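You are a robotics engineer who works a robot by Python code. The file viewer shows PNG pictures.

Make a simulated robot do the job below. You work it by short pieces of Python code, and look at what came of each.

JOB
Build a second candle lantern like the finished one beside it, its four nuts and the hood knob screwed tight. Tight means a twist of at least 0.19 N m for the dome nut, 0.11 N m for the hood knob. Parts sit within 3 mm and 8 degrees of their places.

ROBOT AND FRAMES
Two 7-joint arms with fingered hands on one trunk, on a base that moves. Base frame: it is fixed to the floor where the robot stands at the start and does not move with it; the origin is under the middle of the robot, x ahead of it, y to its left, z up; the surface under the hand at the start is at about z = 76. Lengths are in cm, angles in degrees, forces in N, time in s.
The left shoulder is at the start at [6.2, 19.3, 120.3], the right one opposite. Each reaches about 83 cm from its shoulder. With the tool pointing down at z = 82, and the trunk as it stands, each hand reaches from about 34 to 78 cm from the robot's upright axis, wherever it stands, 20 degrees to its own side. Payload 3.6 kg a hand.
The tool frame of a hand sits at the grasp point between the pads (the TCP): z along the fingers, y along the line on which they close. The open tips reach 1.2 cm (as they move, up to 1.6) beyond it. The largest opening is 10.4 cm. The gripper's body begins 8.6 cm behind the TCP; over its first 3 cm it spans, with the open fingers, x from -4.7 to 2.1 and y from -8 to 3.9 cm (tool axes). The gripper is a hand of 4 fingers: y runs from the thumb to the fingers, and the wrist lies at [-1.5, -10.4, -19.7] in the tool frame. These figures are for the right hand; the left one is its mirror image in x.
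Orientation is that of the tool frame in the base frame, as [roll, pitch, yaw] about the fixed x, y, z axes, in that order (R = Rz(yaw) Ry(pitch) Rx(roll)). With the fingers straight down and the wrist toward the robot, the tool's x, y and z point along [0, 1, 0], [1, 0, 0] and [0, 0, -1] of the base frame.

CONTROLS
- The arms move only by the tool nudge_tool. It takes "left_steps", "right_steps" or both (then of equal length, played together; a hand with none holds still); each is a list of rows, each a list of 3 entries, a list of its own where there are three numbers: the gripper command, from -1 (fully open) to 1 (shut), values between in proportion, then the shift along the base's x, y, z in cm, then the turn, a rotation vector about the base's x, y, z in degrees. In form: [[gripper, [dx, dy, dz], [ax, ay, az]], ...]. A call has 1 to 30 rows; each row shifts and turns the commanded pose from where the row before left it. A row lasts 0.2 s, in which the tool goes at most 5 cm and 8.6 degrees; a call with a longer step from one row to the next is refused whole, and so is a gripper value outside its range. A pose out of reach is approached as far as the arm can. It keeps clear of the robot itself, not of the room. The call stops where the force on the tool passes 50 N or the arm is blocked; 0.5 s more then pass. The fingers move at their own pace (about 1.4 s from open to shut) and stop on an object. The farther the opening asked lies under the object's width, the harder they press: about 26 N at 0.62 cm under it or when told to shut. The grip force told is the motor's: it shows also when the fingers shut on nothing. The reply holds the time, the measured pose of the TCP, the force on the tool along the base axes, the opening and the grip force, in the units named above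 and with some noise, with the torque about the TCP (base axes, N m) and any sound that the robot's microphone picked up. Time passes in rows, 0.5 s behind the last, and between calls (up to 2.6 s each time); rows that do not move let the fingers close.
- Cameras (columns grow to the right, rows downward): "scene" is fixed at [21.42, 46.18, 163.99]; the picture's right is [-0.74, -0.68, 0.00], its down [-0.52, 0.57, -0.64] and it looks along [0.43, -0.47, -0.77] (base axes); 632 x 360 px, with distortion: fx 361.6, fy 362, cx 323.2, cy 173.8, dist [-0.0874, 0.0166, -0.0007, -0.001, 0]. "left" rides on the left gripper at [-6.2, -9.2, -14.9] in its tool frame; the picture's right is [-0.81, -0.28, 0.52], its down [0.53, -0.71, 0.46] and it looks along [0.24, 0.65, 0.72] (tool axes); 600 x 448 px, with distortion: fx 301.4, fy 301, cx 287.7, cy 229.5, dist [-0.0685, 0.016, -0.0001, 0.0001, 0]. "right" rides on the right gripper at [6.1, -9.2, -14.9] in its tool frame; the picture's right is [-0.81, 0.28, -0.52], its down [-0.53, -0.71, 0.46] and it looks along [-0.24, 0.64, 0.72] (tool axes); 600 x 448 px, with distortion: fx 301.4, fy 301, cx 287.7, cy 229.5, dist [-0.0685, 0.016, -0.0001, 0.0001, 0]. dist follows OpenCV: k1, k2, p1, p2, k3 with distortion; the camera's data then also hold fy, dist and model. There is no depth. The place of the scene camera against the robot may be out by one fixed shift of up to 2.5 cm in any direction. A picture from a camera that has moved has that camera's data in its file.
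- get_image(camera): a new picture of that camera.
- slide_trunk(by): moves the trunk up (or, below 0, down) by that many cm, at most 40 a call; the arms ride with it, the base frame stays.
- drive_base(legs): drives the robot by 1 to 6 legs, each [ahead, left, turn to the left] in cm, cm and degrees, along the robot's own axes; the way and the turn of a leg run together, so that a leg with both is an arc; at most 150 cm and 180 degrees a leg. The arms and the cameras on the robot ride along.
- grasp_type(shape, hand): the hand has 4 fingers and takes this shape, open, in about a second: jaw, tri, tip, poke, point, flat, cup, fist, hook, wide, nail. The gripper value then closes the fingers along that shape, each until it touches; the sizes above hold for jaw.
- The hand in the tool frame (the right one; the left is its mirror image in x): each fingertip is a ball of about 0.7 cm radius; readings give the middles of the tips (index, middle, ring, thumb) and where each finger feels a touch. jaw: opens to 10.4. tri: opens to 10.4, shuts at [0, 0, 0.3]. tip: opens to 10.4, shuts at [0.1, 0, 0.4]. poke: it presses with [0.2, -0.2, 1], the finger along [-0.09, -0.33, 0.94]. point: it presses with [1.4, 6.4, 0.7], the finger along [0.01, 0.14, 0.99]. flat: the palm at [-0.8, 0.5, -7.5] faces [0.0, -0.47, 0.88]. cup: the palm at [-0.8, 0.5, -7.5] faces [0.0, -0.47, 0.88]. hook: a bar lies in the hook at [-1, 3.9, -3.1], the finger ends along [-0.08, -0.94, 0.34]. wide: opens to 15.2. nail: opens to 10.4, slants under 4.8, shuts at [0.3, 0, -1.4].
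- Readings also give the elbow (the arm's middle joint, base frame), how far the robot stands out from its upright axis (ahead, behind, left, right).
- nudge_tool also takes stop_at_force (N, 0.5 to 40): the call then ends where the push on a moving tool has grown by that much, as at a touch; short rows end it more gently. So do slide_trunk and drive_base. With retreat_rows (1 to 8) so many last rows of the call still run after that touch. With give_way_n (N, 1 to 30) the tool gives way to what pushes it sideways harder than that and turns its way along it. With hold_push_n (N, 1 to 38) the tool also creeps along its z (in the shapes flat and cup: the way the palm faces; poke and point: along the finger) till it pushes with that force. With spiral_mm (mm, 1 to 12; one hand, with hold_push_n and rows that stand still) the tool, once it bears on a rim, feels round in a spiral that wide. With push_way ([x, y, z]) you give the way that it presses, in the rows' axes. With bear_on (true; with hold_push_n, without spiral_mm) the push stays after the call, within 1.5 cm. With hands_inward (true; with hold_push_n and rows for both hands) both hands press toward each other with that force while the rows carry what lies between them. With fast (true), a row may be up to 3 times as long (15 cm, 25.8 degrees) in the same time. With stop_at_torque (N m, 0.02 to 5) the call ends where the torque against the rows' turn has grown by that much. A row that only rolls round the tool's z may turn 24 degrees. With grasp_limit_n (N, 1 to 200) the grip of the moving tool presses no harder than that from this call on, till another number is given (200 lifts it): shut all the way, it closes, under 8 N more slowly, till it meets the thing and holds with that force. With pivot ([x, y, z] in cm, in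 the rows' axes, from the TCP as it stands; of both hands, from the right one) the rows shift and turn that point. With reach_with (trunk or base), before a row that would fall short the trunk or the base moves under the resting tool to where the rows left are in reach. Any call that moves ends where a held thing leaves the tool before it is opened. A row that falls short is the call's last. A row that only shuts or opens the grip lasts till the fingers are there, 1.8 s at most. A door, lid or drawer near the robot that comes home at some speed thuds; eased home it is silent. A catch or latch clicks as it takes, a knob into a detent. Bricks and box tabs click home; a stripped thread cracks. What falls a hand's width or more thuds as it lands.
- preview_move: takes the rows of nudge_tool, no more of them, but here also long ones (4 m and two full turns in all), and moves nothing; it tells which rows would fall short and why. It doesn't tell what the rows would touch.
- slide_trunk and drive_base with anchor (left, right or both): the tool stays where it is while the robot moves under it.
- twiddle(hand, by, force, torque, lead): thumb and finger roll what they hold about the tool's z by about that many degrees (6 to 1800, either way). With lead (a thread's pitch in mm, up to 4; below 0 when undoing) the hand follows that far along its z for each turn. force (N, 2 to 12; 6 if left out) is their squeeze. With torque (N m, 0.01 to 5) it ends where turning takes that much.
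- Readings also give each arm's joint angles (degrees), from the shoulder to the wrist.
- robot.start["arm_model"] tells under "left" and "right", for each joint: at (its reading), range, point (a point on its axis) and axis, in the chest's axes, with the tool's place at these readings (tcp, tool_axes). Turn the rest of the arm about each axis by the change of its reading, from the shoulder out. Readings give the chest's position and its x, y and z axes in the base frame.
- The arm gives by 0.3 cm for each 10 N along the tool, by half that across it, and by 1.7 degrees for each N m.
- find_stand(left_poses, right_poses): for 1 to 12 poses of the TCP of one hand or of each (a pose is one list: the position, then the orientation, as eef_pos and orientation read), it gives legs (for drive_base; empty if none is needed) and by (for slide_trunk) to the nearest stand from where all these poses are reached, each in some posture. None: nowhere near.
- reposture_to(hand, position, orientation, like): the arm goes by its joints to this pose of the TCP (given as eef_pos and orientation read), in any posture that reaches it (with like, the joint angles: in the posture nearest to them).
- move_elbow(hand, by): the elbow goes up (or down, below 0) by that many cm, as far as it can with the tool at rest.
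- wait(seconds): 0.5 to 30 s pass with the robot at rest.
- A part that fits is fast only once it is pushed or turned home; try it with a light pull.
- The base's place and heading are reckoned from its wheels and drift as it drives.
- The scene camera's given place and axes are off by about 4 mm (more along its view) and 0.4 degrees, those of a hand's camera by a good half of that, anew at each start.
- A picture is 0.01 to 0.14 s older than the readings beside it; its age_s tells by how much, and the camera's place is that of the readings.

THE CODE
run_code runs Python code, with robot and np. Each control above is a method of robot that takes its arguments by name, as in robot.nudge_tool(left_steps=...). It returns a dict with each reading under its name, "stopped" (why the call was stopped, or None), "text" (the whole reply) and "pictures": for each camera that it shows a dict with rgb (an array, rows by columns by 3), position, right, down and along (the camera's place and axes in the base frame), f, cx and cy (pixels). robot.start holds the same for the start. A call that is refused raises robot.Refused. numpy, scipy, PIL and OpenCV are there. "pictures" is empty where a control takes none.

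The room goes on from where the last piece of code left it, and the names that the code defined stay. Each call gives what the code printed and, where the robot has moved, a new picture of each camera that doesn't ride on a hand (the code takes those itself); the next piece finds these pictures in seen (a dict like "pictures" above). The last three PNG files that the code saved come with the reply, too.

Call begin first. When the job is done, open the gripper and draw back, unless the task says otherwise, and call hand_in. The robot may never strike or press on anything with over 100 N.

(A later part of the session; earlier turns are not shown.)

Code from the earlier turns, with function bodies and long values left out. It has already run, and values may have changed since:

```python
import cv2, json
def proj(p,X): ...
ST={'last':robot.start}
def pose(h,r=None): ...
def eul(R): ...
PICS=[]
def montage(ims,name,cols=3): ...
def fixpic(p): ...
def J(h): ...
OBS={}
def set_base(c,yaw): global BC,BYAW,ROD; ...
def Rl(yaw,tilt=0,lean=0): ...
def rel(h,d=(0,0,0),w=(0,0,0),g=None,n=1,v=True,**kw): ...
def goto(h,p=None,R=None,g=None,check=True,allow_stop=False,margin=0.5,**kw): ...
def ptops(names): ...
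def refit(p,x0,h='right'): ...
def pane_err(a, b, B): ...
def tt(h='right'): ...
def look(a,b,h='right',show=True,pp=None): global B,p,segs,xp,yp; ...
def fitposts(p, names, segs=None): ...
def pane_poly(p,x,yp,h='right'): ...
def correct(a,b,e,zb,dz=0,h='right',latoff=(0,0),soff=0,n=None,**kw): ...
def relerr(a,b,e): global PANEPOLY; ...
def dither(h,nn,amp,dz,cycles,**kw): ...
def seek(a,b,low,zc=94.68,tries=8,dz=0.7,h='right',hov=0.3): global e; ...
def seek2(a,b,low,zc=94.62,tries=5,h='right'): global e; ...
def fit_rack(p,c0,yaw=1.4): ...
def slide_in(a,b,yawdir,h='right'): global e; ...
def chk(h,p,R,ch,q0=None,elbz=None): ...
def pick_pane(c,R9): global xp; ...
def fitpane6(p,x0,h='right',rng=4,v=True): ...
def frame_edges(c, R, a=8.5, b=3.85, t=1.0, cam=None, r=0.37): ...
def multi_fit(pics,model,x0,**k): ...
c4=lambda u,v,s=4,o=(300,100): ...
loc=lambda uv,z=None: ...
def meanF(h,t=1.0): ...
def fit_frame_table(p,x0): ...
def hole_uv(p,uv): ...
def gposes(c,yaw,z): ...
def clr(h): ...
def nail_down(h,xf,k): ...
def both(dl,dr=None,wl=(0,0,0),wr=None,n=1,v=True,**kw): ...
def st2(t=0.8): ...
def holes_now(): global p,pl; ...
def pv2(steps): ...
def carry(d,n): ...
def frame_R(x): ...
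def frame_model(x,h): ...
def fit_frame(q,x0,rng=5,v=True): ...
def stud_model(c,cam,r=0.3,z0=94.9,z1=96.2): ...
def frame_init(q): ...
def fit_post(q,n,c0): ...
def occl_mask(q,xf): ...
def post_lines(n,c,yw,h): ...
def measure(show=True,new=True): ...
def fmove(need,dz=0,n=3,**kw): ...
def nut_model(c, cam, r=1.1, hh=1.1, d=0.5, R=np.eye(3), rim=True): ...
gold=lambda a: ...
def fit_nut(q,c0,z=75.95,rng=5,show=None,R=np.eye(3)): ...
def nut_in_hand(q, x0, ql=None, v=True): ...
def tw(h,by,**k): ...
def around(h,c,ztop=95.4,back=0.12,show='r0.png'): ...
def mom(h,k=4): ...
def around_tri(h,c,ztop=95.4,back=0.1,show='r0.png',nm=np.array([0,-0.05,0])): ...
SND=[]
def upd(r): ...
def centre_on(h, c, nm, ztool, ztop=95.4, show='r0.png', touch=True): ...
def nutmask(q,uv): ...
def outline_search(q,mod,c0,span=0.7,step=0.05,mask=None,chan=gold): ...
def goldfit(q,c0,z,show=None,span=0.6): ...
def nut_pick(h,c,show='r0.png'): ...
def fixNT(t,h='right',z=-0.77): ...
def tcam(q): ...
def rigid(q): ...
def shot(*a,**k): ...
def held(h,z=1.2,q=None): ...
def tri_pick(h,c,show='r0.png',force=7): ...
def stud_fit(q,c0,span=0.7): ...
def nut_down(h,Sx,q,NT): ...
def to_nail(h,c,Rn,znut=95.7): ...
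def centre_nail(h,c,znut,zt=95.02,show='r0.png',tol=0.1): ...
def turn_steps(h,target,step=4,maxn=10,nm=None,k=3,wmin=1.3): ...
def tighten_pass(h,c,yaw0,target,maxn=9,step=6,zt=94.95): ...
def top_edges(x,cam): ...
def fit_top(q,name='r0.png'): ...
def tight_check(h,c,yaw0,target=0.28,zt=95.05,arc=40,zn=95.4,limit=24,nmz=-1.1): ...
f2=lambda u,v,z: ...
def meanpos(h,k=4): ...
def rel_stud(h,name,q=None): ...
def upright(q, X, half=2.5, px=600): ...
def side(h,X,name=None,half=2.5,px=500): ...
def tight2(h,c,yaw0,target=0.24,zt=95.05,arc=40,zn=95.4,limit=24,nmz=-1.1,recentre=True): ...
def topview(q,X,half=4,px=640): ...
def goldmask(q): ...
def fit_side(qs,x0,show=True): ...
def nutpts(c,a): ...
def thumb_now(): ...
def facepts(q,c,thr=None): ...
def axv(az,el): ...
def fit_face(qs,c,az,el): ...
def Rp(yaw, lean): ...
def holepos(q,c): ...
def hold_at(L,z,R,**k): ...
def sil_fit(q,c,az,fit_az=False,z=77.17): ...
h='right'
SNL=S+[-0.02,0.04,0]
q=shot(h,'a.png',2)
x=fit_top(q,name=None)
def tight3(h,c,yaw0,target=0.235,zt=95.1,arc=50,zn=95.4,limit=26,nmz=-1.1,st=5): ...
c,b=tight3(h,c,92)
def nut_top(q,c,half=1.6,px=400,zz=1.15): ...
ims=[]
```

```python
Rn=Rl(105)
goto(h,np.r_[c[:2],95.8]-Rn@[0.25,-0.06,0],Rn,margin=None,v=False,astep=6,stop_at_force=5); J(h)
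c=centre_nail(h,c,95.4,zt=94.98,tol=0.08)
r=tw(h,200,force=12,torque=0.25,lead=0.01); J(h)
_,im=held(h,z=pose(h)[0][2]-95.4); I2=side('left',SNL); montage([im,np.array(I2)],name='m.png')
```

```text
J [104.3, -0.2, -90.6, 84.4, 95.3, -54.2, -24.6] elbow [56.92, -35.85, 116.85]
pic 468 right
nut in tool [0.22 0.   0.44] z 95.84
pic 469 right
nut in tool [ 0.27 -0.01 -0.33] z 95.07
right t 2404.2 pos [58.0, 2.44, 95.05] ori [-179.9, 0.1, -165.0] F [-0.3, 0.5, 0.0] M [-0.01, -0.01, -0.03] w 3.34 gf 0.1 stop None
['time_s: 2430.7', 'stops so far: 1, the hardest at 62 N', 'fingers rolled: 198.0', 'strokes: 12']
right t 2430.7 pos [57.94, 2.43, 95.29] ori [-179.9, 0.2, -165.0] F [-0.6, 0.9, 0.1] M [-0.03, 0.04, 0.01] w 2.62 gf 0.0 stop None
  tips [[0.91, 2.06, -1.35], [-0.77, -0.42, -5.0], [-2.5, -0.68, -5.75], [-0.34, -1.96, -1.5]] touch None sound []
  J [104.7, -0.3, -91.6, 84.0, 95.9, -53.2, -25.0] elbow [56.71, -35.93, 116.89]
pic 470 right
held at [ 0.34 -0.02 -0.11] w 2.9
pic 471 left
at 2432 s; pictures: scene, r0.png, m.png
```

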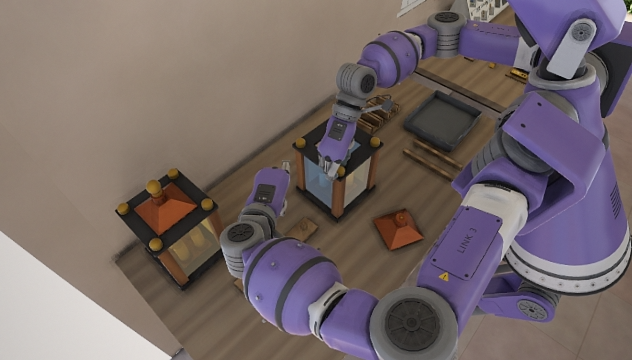

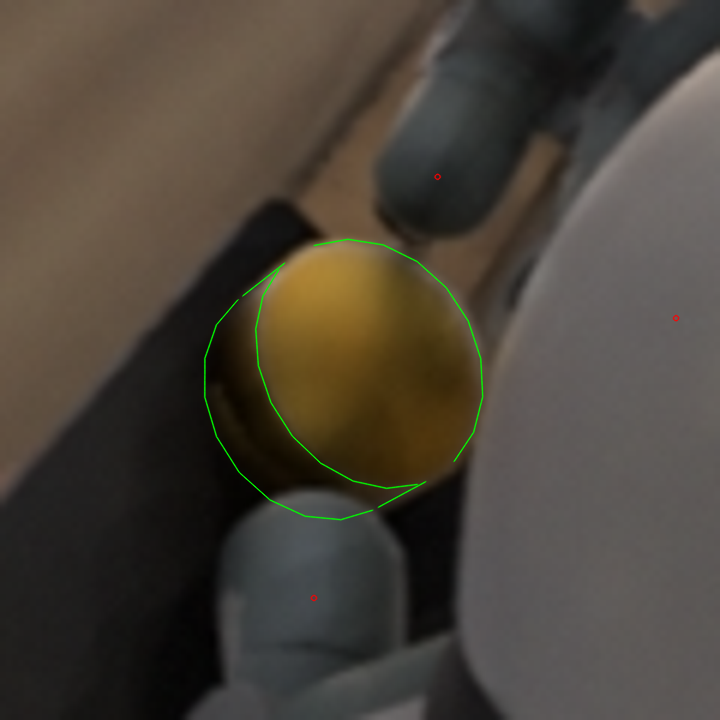

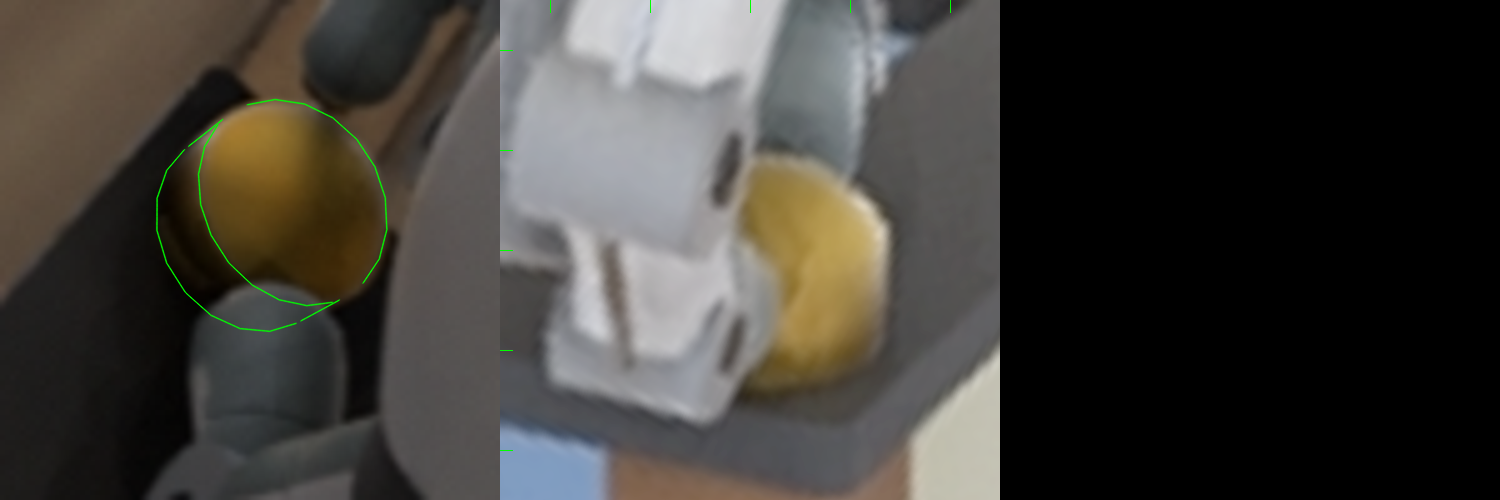

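```python
rel(h,g=0.36,n=1,v=False)
c=centre_nail(h,c,95.4,zt=94.98,tol=0.08)
r=tw(h,70,force=12,torque=0.30,lead=0.01); J(h)
_,im=held(h,z=pose(h)[0][2]-95.4); I2=side('left',SNL); montage([im,np.array(I2)],name='m.png')
```

```text
pic 472 right
nut in tool [ 0.34 -0.07 -0.15] z 95.25
pic 473 right
nut in tool [ 0.19 -0.07 -0.41] z 94.99
right t 2434.2 pos [58.01, 2.32, 94.93] ori [-179.9, 0.1, -165.0] F [0.2, 0.1, -0.4] M [0.01, 0.03, 0.02] w 3.27 gf 0.1 stop None
['time_s: 2480.6', 'stops so far: 1, the hardest at 62 N', 'fingers rolled: 55.0', 'strokes: 3', 'stopped: the twist at the wrist rose to the torque asked for']
right t 2480.6 pos [57.95, 2.53, 95.15] ori [-180.0, 0.1, -124.8] F [0.2, -0.2, 0.1] M [-0.01, 0.01, 0.02] w 4.15 gf 0.0 stop the twist at the wrist rose to the torque asked for
  tips [[0.14, 2.84, -1.46], [-0.8, -0.44, -4.73], [-2.47, -0.72, -5.57], [0.14, -2.88, -1.48]] touch None sound []
  J [101.4, -14.2, -85.4, 56.0, 112.1, -80.7, -78.1] elbow [55.02, -28.26, 115.71]
pic 474 right
held at [ 0.33 -0.09 -0.25] w 4.15
pic 475 left
at 2482 s; pictures: scene, r0.png, m.png
```

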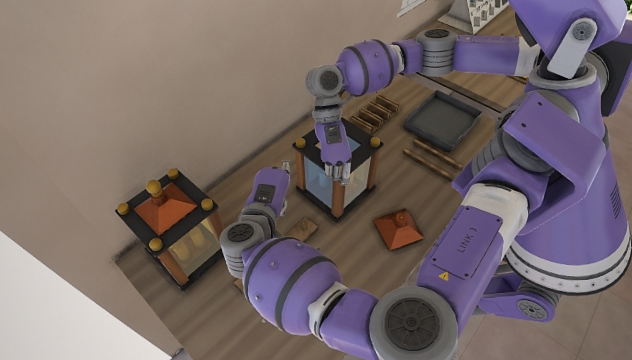

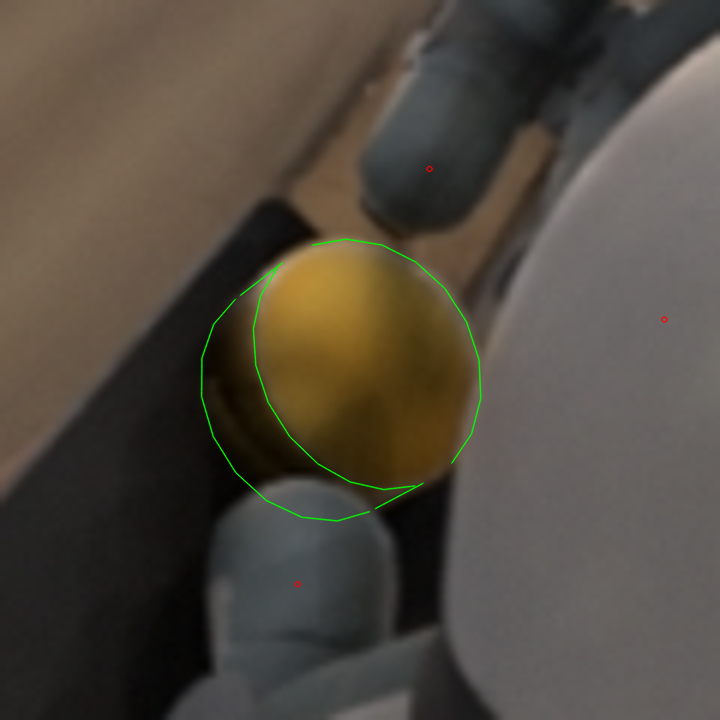

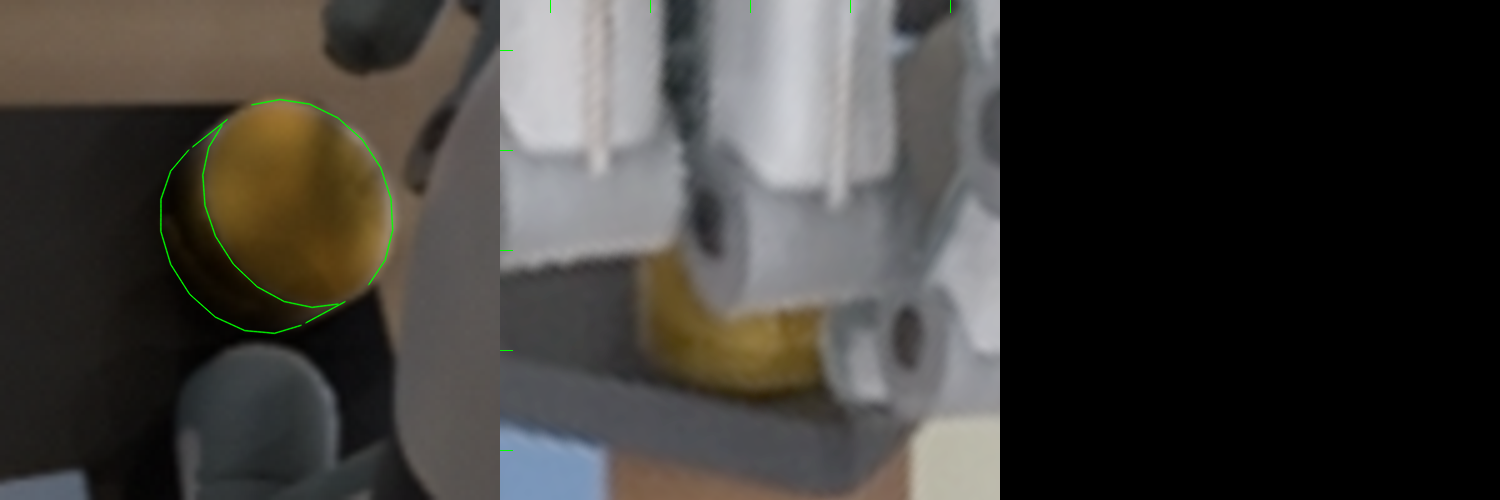

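```python
print(SND)
def wrist_test(h,name,yaw,torque=0.28,by=70):
    m=1 if h=='right' else -1
    rel(h,g=0.3,n=1,v=False); p0=pose(h)[0]
    if p0[2]<99: rel(h,(0,0,99.5-p0[2]),n=3,v=False,stop_at_force=6)
    rel(h,g=0.36,n=1,v=False); Rn=Rl(yaw)
    goto(h,np.r_[ROD[name][:2],99.5]-Rn@[0.25*m,-0.06,0],Rn,step=2.5,astep=7,v=False)
    p0,R0=pose(h)
    print(robot.preview_move(**{h+'_steps':[[0.36,[0,0,-4.5],[0,0,0]],[0.36,[0,0,0],[0,0,42]],[0.36,[0,0,0],[0,0,-70]]]})['text'].split('\n')[0][:200])
    goto(h,np.r_[ROD[name][:2],97.6]-Rn@[0.25*m,-0.06,0],Rn,margin=None,v=False,stop_at_force=4); J(h)
    c=centre_nail(h,ROD[name],95.4,zt=94.98,tol=0.08)
    return c
c=wrist_test('right','NR',70)
```

```text
[]
every row is in reach
  J [115.8, 27.1, -101.9, 121.2, 66.3, -47.0, 34.3] elbow [55.03, -50.63, 122.56]
pic 476 right
nut in tool [0.44 0.28 2.1 ] z 97.5
pic 477 right
nut in tool [ 0.27 -0.21  0.28] z 95.67
pic 478 right
nut in tool [ 0.19  0.02 -0.38] z 95.02
pic 479 right
nut in tool [ 0.37 -0.09 -0.52] z 94.88
pic 480 right
nut in tool [ 0.25 -0.08 -0.48] z 94.91
right t 2496.1 pos [57.76, -11.46, 94.91] ori [-179.9, -0.2, 159.9] F [0.6, -0.7, 0.4] M [-0.02, -0.03, -0.04] w 3.35 gf 0.1 stop None
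at 2496 s; pictures: scene, r0.png
```

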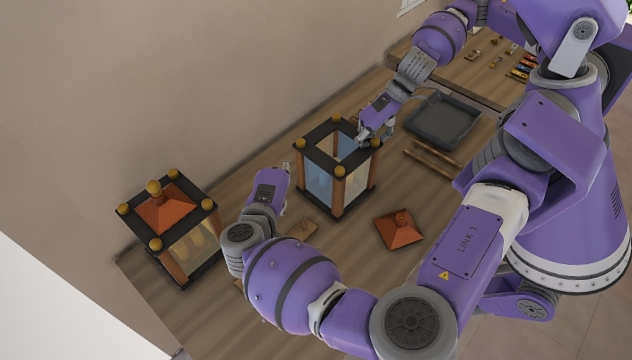

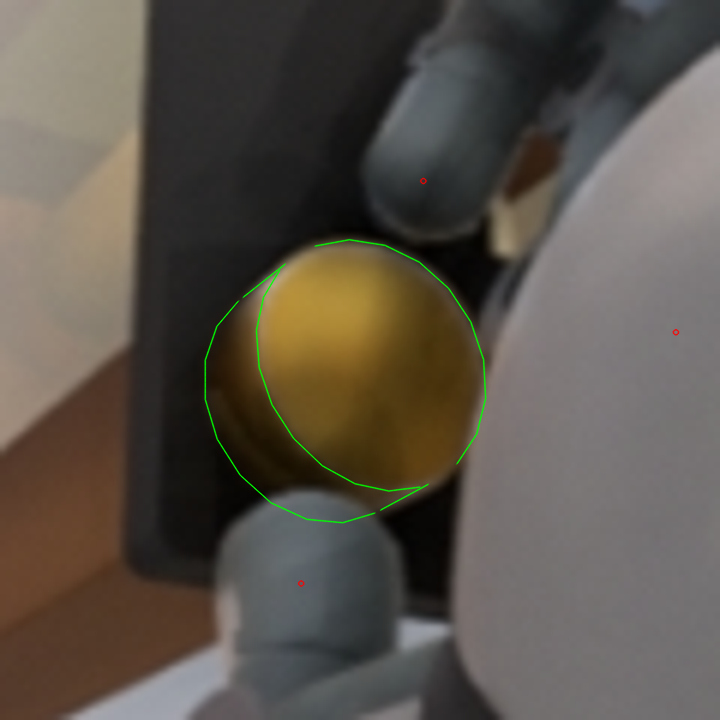

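```python
r=tw(h,70,force=12,torque=0.28,lead=0.01); J(h); print(SND)
q=shot(h,'a.png',2); print(fit_top(q,name=None))
```

```text
['time_s: 2524.7', 'stops so far: 1, the hardest at 62 N', 'fingers rolled: 66.0', 'strokes: 8', 'stopped: the twist at the wrist rose to the torque asked for']
right t 2524.7 pos [57.67, -11.51, 95.71] ori [179.8, -0.2, 160.4] F [-0.7, 0.2, 0.6] M [0.0, -0.04, 0.02] w 4.11 gf 0.0 stop the twist at the wrist rose to the torque asked for
  tips [[0.1, 2.84, -1.39], [-0.94, -0.4, -4.75], [-2.46, -0.73, -5.46], [0.04, -2.76, -1.39]] touch None sound []
  J [112.5, 26.5, -102.1, 120.4, 62.8, -46.8, 34.2] elbow [55.12, -49.97, 120.94]
[]
pic 481 right
fit [64.438 -4.683 -0.479] n [56] med res 0.1
[64.44 -4.68 -0.48]
at 2525 s; pictures: scene, a.png
```

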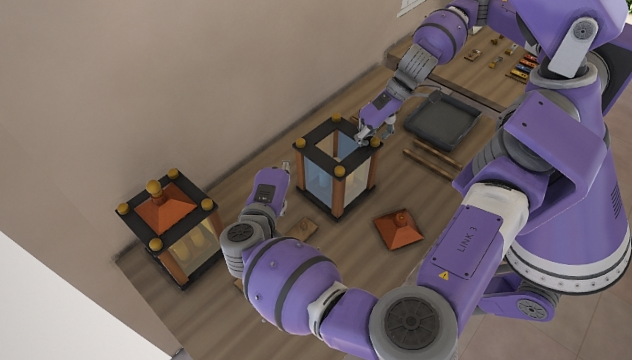

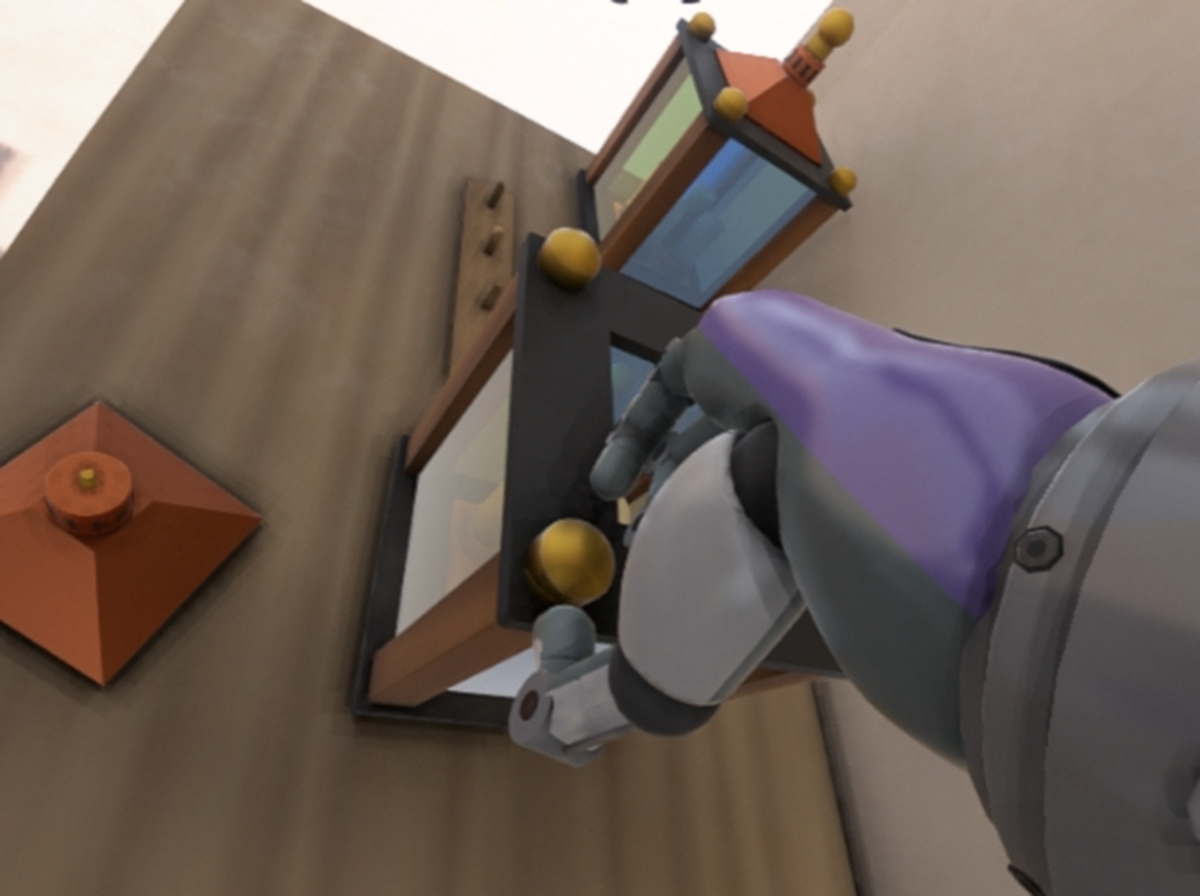

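```python
set_base([64.44,-4.68],-0.6)
c=wrist_test('right','FR',55)
r=tw(h,70,force=12,torque=0.28,lead=0.01); J(h); print(SND)
q=shot(h,'a.png',2); print(fit_top(q,name=None))
```

```text
every row is in reach
  J [114.5, 21.4, -99.9, 95.3, 74.2, -46.0, 27.1] elbow [56.34, -47.78, 122.16]
pic 482 right
nut in tool [ 0.25 -0.25  2.2 ] z 97.6
pic 483 right
nut in tool [ 0.29 -0.05  0.14] z 95.54
pic 484 right
nut in tool [ 0.27 -0.04 -0.33] z 95.07
right t 2536.2 pos [71.31, -11.64, 95.03] ori [179.8, -0.1, 144.7] F [0.6, -0.1, -0.8] M [-0.04, 0.0, 0.01] w 3.26 gf 0.0 stop None
['time_s: 2549.6', 'stops so far: 1, the hardest at 62 N', 'fingers rolled: 68.0', 'strokes: 5']
right t 2549.6 pos [71.32, -11.63, 95.0] ori [179.8, -0.1, 144.7] F [0.6, 0.4, 0.9] M [-0.01, 0.03, -0.02] w 2.58 gf 0.1 stop None
  tips [[0.83, 1.96, -1.36], [-0.91, -0.22, -5.0], [-2.56, -0.63, -5.86], [-0.43, -2.15, -1.48]] touch None sound []
  J [111.5, 21.3, -100.9, 94.5, 71.0, -44.3, 27.6] elbow [56.32, -47.77, 120.38]
[]
pic 485 right
fit [64.471 -4.762 -0.855] n [166] med res 0.15
[64.47 -4.76 -0.85]
at 2550 s; pictures: scene, r0.png, a.png
```

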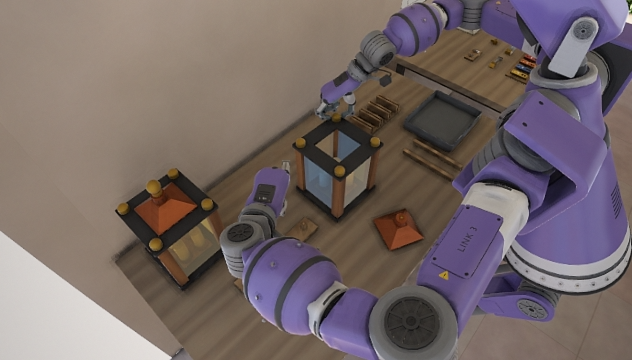

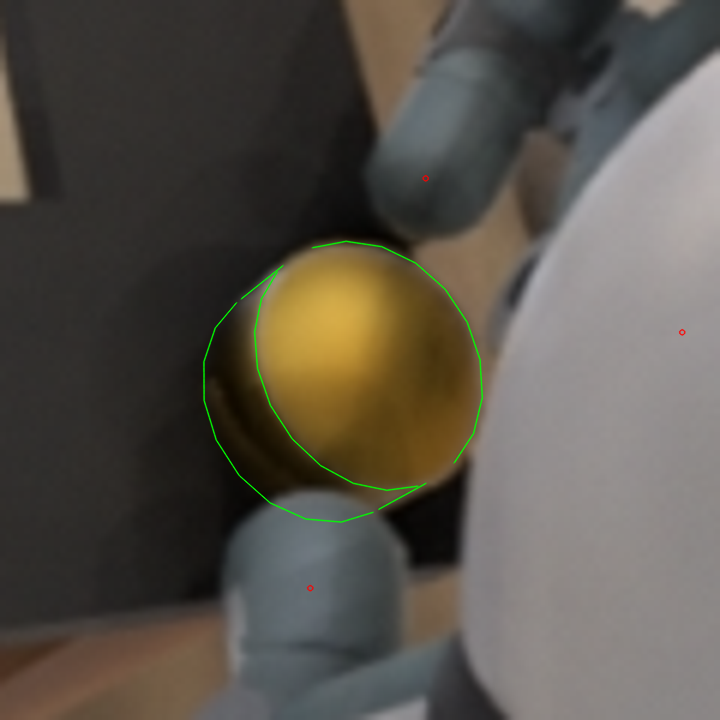

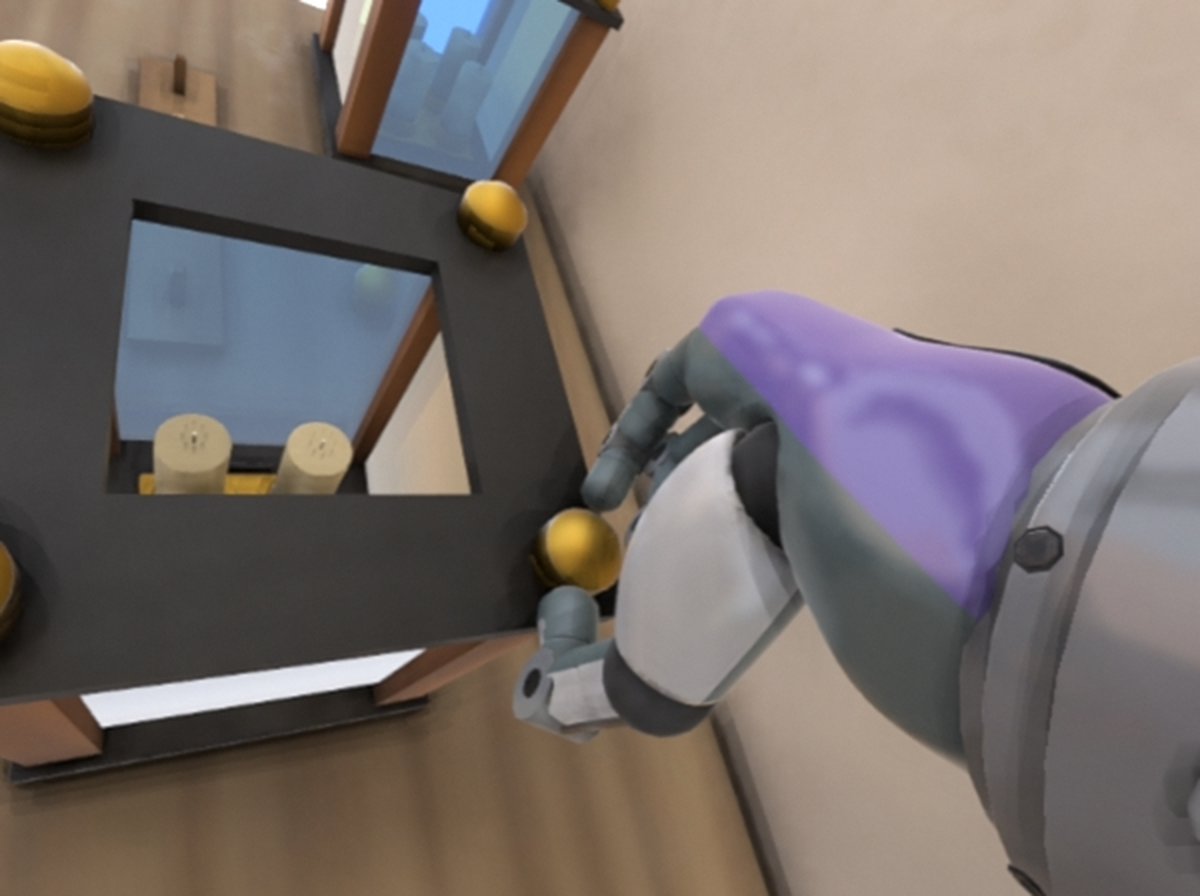

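```python
r=tw(h,130,force=12,torque=0.29,lead=0.01); J(h); print(SND)
q=shot(h,'a.png',2); print(fit_top(q,name=None))
```

```text
['time_s: 2568.1', 'stops so far: 1, the hardest at 62 N', 'fingers rolled: 130.0', 'strokes: 4']
right t 2568.1 pos [71.12, -12.7, 95.16] ori [-179.6, 0.0, 66.3] F [0.1, 0.3, 0.2] M [-0.02, -0.03, 0.01] w 2.69 gf 0.1 stop None
  tips [[0.21, 2.01, -1.32], [-0.8, -0.44, -4.79], [-2.5, -0.75, -5.61], [0.25, -2.22, -1.48]] touch [None, None, None, [0.36, -1.58, -1.31]] sound []
  J [90.6, 3.2, -76.9, 91.0, 29.8, -109.1, 97.0] elbow [55.18, -37.87, 110.44]
[]
pic 486 right
fit [64.464 -4.931 -0.913] n [78] med res 0.08
[64.46 -4.93 -0.91]
at 2569 s; pictures: scene, a.png
```

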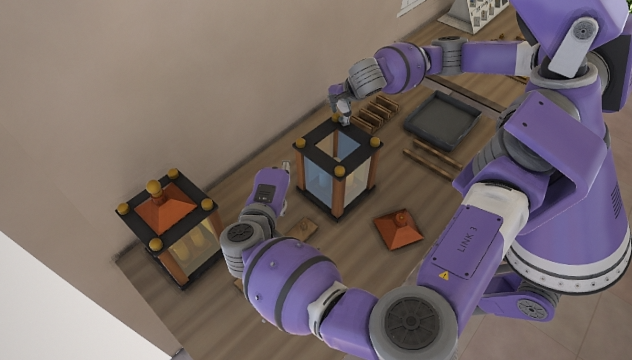

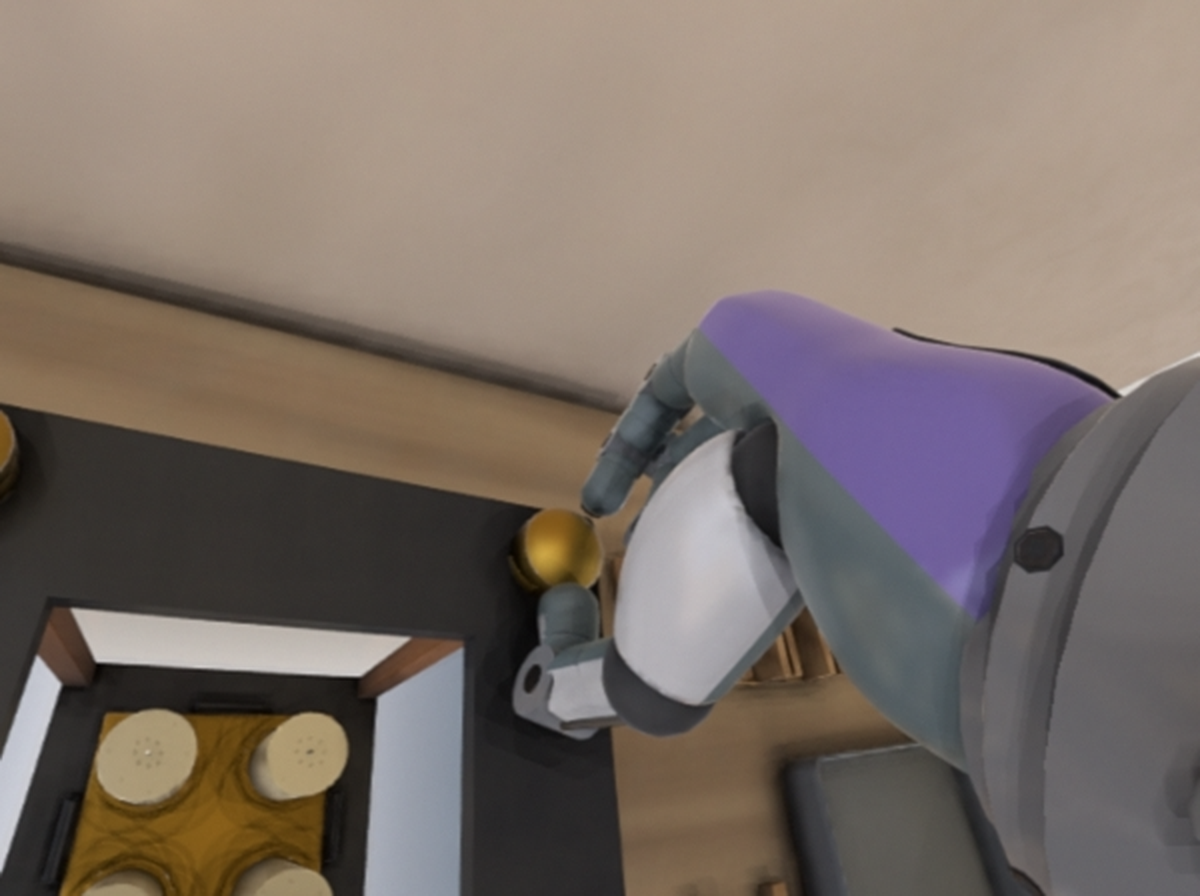

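```python
rel(h,g=0.3,n=1,v=False); rel(h,(0,0,4),n=3,stop_at_force=6); J(h)
goto(h,None,Rl(20),astep=6,v=False)
c=wrist_test('right','FR',72)
c,b=tight2(h,c,72,arc=45,target=0.235,zt=95.05); print(c,b); J(h)
```

```text
right t 2571.3 pos [71.1, -12.71, 99.23] ori [-179.6, -0.1, 66.3] F [-0.1, -0.5, -0.3] M [-0.01, 0.0, 0.02] w 3.61 gf 0.0 stop None
  J [100.8, 4.3, -81.4, 92.6, 41.5, -108.6, 102.0] elbow [56.53, -38.39, 115.56]
every row is in reach
  J [101.8, 20.8, -82.2, 88.4, 82.5, -56.6, -6.1] elbow [55.78, -47.19, 115.97]
pic 487 right
nut in tool [ 0.27 -0.14  2.17] z 97.57
pic 488 right
nut in tool [ 0.34 -0.11  0.13] z 95.53
pic 489 right
nut in tool [ 0.18 -0.04 -0.44] z 94.97
right t 2582.6 pos [71.25, -11.73, 94.97] ori [-179.8, 0.2, 162.1] F [-0.2, -0.2, 0.8] M [-0.02, 0.03, 0.0] w 3.28 gf 0.0 stop None
pic 490 right
nut in tool [0.2  0.1  0.07] z 95.47
pic 491 right
nut in tool [ 0.27 -0.08 -0.24] z 95.16
right t 2586.3 pos [71.46, -11.59, 95.19] ori [179.9, -0.2, 161.7] F [-1.4, -0.2, 0.5] M [-0.01, 0.01, 0.01] w 3.3 gf 0.0 stop None
free Mz -0.013 grip F [ 0.23 -1.65  2.08] Mz 0.016 z 95.25
turned 10 F [-0.98 -2.22  3.07] Mz 0.197 (first 0.12) w 1.69 z 95.22 
turned 15 F [ 2.76 -2.11  2.72] Mz 0.150 (first 0.12) w 1.65 z 95.25 
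turned 26 F [ 5.5  -5.92  1.66] Mz 0.124 (first 0.12) w 1.53 z 95.28 
[ 71.2  -11.51  95.4 ] 0.19710074234880343
  J [99.6, 22.1, -84.8, 96.7, 58.0, -59.1, 33.8] elbow [55.37, -47.74, 114.79]
at 2602 s; pictures: scene, r0.png
```

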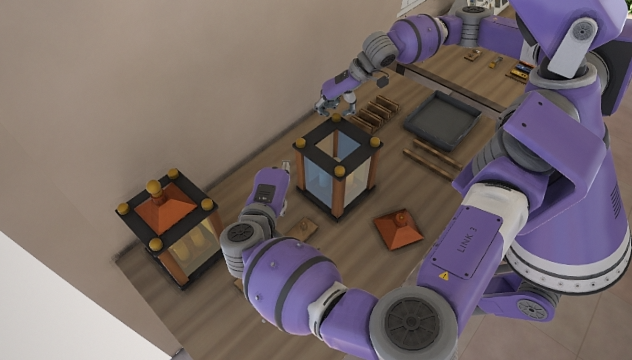

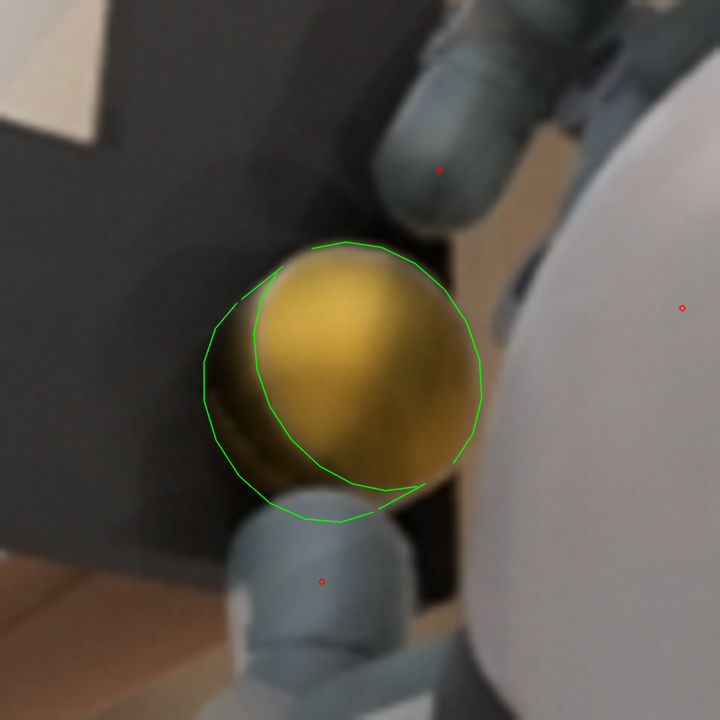

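```python
print([k for k in r.keys()])
Rn=Rl(75); rel(h,(0,0,0.6),n=1,v=False)
goto(h,np.r_[c[:2],95.8]-Rn@[0.25,-0.06,0],Rn,margin=None,v=False,astep=6,stop_at_force=5)
c=centre_nail(h,c,95.4,zt=94.95,tol=0.08)
r=tw(h,80,force=12,torque=0.27,lead=0.01); J(h); print(SND)
```

```text
['stopped', 'text', 'time_s', 'left_eef_pos', 'left_orientation', 'left_contact_force', 'left_mean force', 'left_moment', 'left_gripper_width', 'left_finger_force', 'left_shape', 'left_fingertips', 'left_joint angles', 'left_elbow', 'right_eef_pos', 'right_orientation', 'right_contact_force', 'right_mean force', 'right_moment', 'right_gripper_width', 'right_finger_force', 'right_shape', 'right_fingertips', 'right_touch', 'right_joint angles', 'right_elbow', 'trunk travel left (down, up)', 'robot x, y, heading', 'stands out', 'chest position', 'chest axes', 'stops so far', 'fingers rolled', 'strokes', 'pictures']
pic 492 right
nut in tool [ 0.38 -0.13  0.4 ] z 95.8
pic 493 right
nut in tool [ 0.24  0.09 -0.44] z 94.96
pic 494 right
nut in tool [ 0.26 -0.13 -0.45] z 94.95
right t 2607.1 pos [71.44, -11.45, 94.94] ori [-180.0, 0.1, 164.9] F [-0.6, -0.5, -0.1] M [0.07, 0.01, 0.01] w 3.37 gf 0.0 stop None
['time_s: 2620.5', 'stops so far: 1, the hardest at 62 N', 'fingers rolled: 79.0', 'strokes: 5']
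right t 2620.5 pos [71.46, -11.47, 94.95] ori [-180.0, 0.1, 164.9] F [0.0, 0.1, 0.2] M [0.02, -0.01, -0.01] w 2.55 gf 0.0 stop None
  tips [[0.92, 1.99, -1.25], [-0.83, -0.31, -5.1], [-2.47, -0.48, -5.91], [-0.42, -2.06, -1.46]] touch None sound []
  J [98.6, 20.2, -82.0, 86.0, 82.9, -55.3, -11.9] elbow [55.28, -46.84, 114.42]
[]
at 2621 s; pictures: scene, r0.png
```

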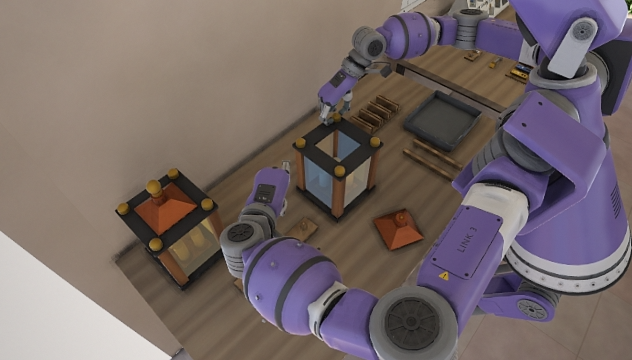

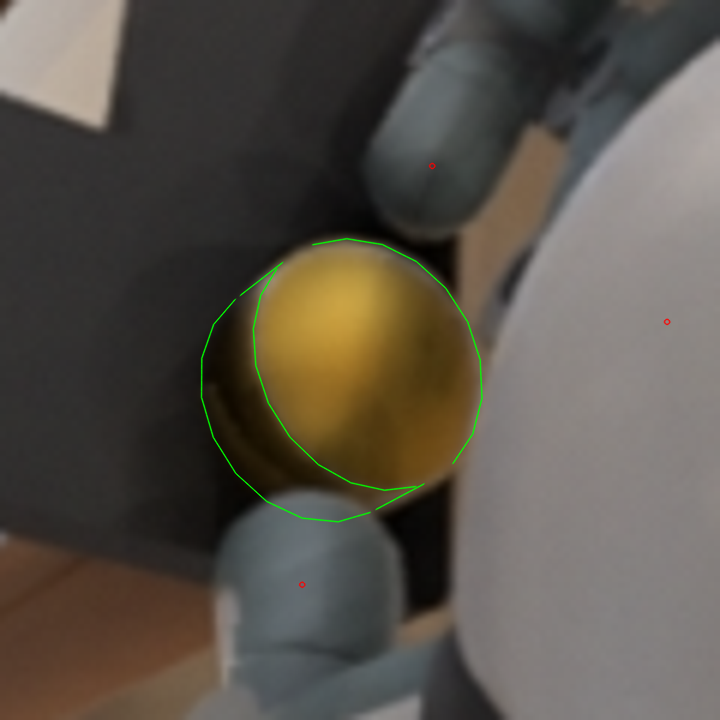

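```python
for k in range(3):
    r=tw(h,80,force=12,torque=0.26,lead=0.01); J(h)
    y=eul(pose(h)[1])[2]
    if r['stopped'] or abs(y-165)>5 or np.linalg.norm(pose(h)[0][:2]-[71.45,-11.46])>0.4: break
print(SND)
```

```text
['time_s: 2633.6', 'stops so far: 1, the hardest at 62 N', 'fingers rolled: 78.0', 'strokes: 5']
right t 2633.6 pos [71.46, -11.47, 94.95] ori [-180.0, 0.1, 164.9] F [-0.8, -1.0, 0.2] M [0.0, 0.0, -0.02] w 2.53 gf 0.0 stop None
  tips [[0.9, 2.04, -1.38], [-0.83, -0.31, -5.1], [-2.55, -0.6, -5.87], [-0.39, -2.16, -1.33]] touch None sound []
  J [98.6, 20.2, -82.0, 86.0, 83.0, -55.3, -11.9] elbow [55.28, -46.84, 114.42]
['time_s: 2646.7', 'stops so far: 1, the hardest at 62 N', 'fingers rolled: 77.0', 'strokes: 5']
right t 2646.7 pos [71.46, -11.47, 94.94] ori [-180.0, 0.1, 164.9] F [-0.3, 0.3, 0.0] M [-0.05, 0.0, 0.01] w 2.59 gf 0.1 stop None
  tips [[0.94, 2.02, -1.43], [-0.93, -0.3, -5.07], [-2.55, -0.6, -5.87], [-0.28, -2.15, -1.32]] touch None sound []
  J [98.6, 20.2, -82.0, 86.1, 83.0, -55.3, -11.9] elbow [55.28, -46.84, 114.42]
['time_s: 2661.8', 'stops so far: 1, the hardest at 62 N', 'fingers rolled: 81.0', 'strokes: 6']
right t 2661.8 pos [71.45, -11.48, 94.94] ori [-180.0, 0.1, 164.9] F [0.2, -0.8, 0.1] M [0.01, -0.03, 0.03] w 2.6 gf 0.0 stop None
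  tips [[0.75, 2.04, -1.36], [-0.93, -0.3, -5.07], [-2.55, -0.6, -5.87], [-0.25, -2.08, -1.4]] touch [None, None, None, [0.07, -1.43, -1.52]] sound []
  J [98.6, 20.2, -82.0, 86.1, 83.0, -55.3, -11.9] elbow [55.28, -46.84, 114.42]
[]
at 2662 s; pictures: scene
```

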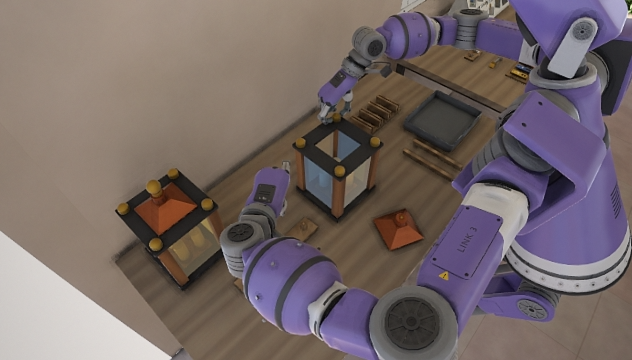

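```python
rel(h,g=0.36,n=1,v=False)
c=centre_nail(h,c,95.4,zt=94.95,tol=0.08)
r=tw(h,100,force=12,torque=0.29,lead=0.01); J(h); print(SND)
q=shot(h,'a.png',2); print(fit_top(q,name=None))
```

```text
pic 495 right
nut in tool [ 0.3  -0.12 -0.43] z 94.97
pic 496 right
nut in tool [ 0.26 -0.09 -0.42] z 94.98
right t 2664.2 pos [71.44, -11.5, 94.97] ori [-180.0, 0.1, 164.9] F [-0.1, 0.3, -0.1] M [-0.04, -0.02, 0.02] w 3.33 gf 0.1 stop None
['time_s: 2683.5', 'stops so far: 1, the hardest at 62 N', 'fingers rolled: 98.0', 'strokes: 8']
right t 2683.5 pos [71.45, -11.61, 95.2] ori [-180.0, 0.1, 164.9] F [0.5, -0.4, -0.6] M [0.02, -0.05, 0.0] w 2.52 gf 0.1 stop None
  tips [[0.7, 2.02, -1.28], [-0.8, -0.33, -5.16], [-2.57, -0.61, -5.9], [-0.13, -2.09, -1.49]] touch None sound []
  J [99.9, 20.5, -83.2, 86.4, 83.9, -54.6, -11.5] elbow [55.62, -47.32, 114.83]
[]
pic 497 right
fit [64.469 -4.801 -0.867] n [181] med res 0.13
[64.47 -4.8  -0.87]
at 2684 s; pictures: scene, r0.png, a.png
```

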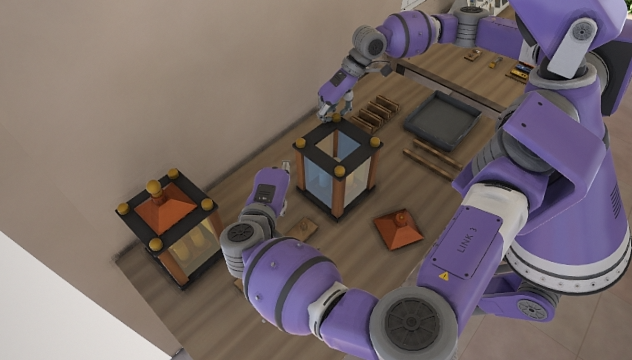

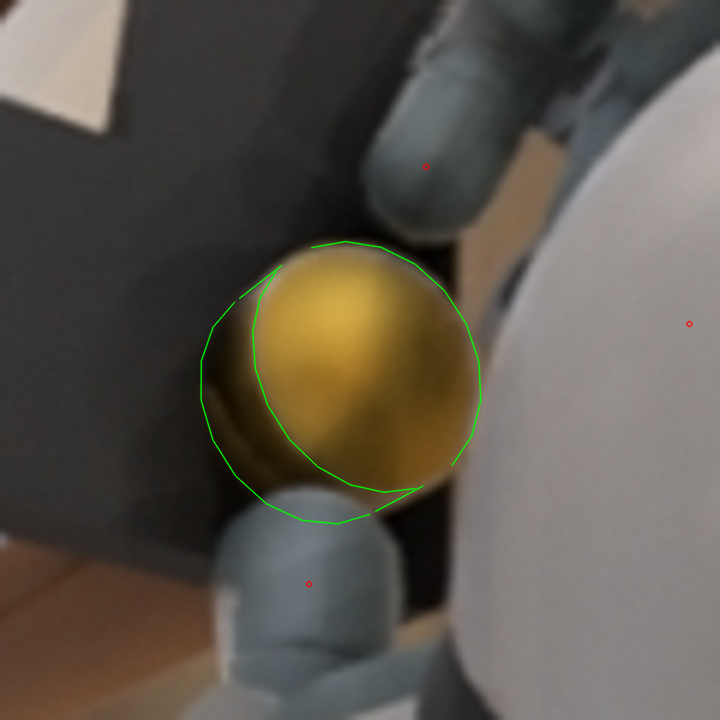

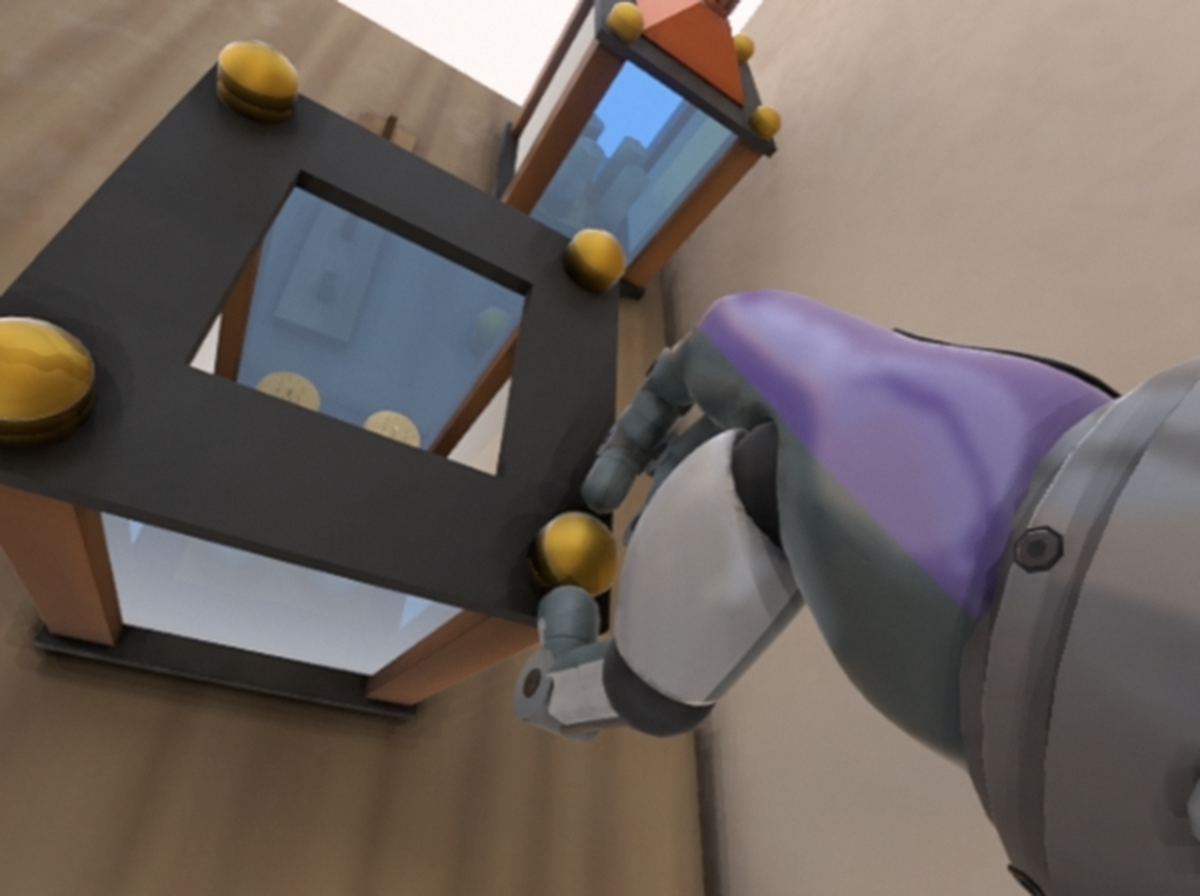

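```python
c,b=tight3(h,c,85,target=0.225,zt=95.0,limit=17,st=8,arc=50); print(c,b); J(h)
```

```text
pic 498 right
nut in tool [ 0.22 -0.16  0.24] z 95.64
pic 499 right
nut in tool [ 0.23 -0.02 -0.57] z 94.83
pic 500 right
nut in tool [ 0.27 -0.11 -0.43] z 94.97
right t 2689.6 pos [71.43, -11.58, 94.94] ori [-179.9, 0.2, 175.1] F [0.5, 0.0, 0.4] M [0.01, 0.05, 0.03] w 3.25 gf 0.0 stop None
free Mz 0.005 grip F [ 1.57 -2.31 -0.07] Mz -0.053 z 95.01
turned 8 F [-0.19 -0.48  0.  ] Mz 0.106 w 1.65 z 95.11 
turned 15 F [ 1.18 -0.91  0.27] Mz 0.161 w 1.62 z 94.85 
turned 24 F [ 3.29 -3.73 -0.11] Mz 0.120 w 1.62 z 94.96 
turned 26 F [ 2.03 -2.52 -0.04] Mz 0.029 w 1.63 z 94.99 
turned 34 F [ 2.23 -3.39 -0.09] Mz 0.029 w 1.62 z 94.88 
turned 42 F [ 2.79 -3.56  0.  ] Mz 0.077 w 1.54 z 94.88 
turned 44 F [ 1.32 -2.59 -0.09] Mz 0.054 w 1.57 z 94.88 
turned 52 F [ 1.9  -3.55 -0.07] Mz 0.119 w 1.53 z 94.9 
[ 71.13 -11.68  95.4 ] 0.1607448350253637
  J [99.1, 21.0, -85.6, 99.1, 50.3, -64.4, 47.7] elbow [55.63, -47.4, 114.88]
at 2716 s; pictures: scene, r0.png
```

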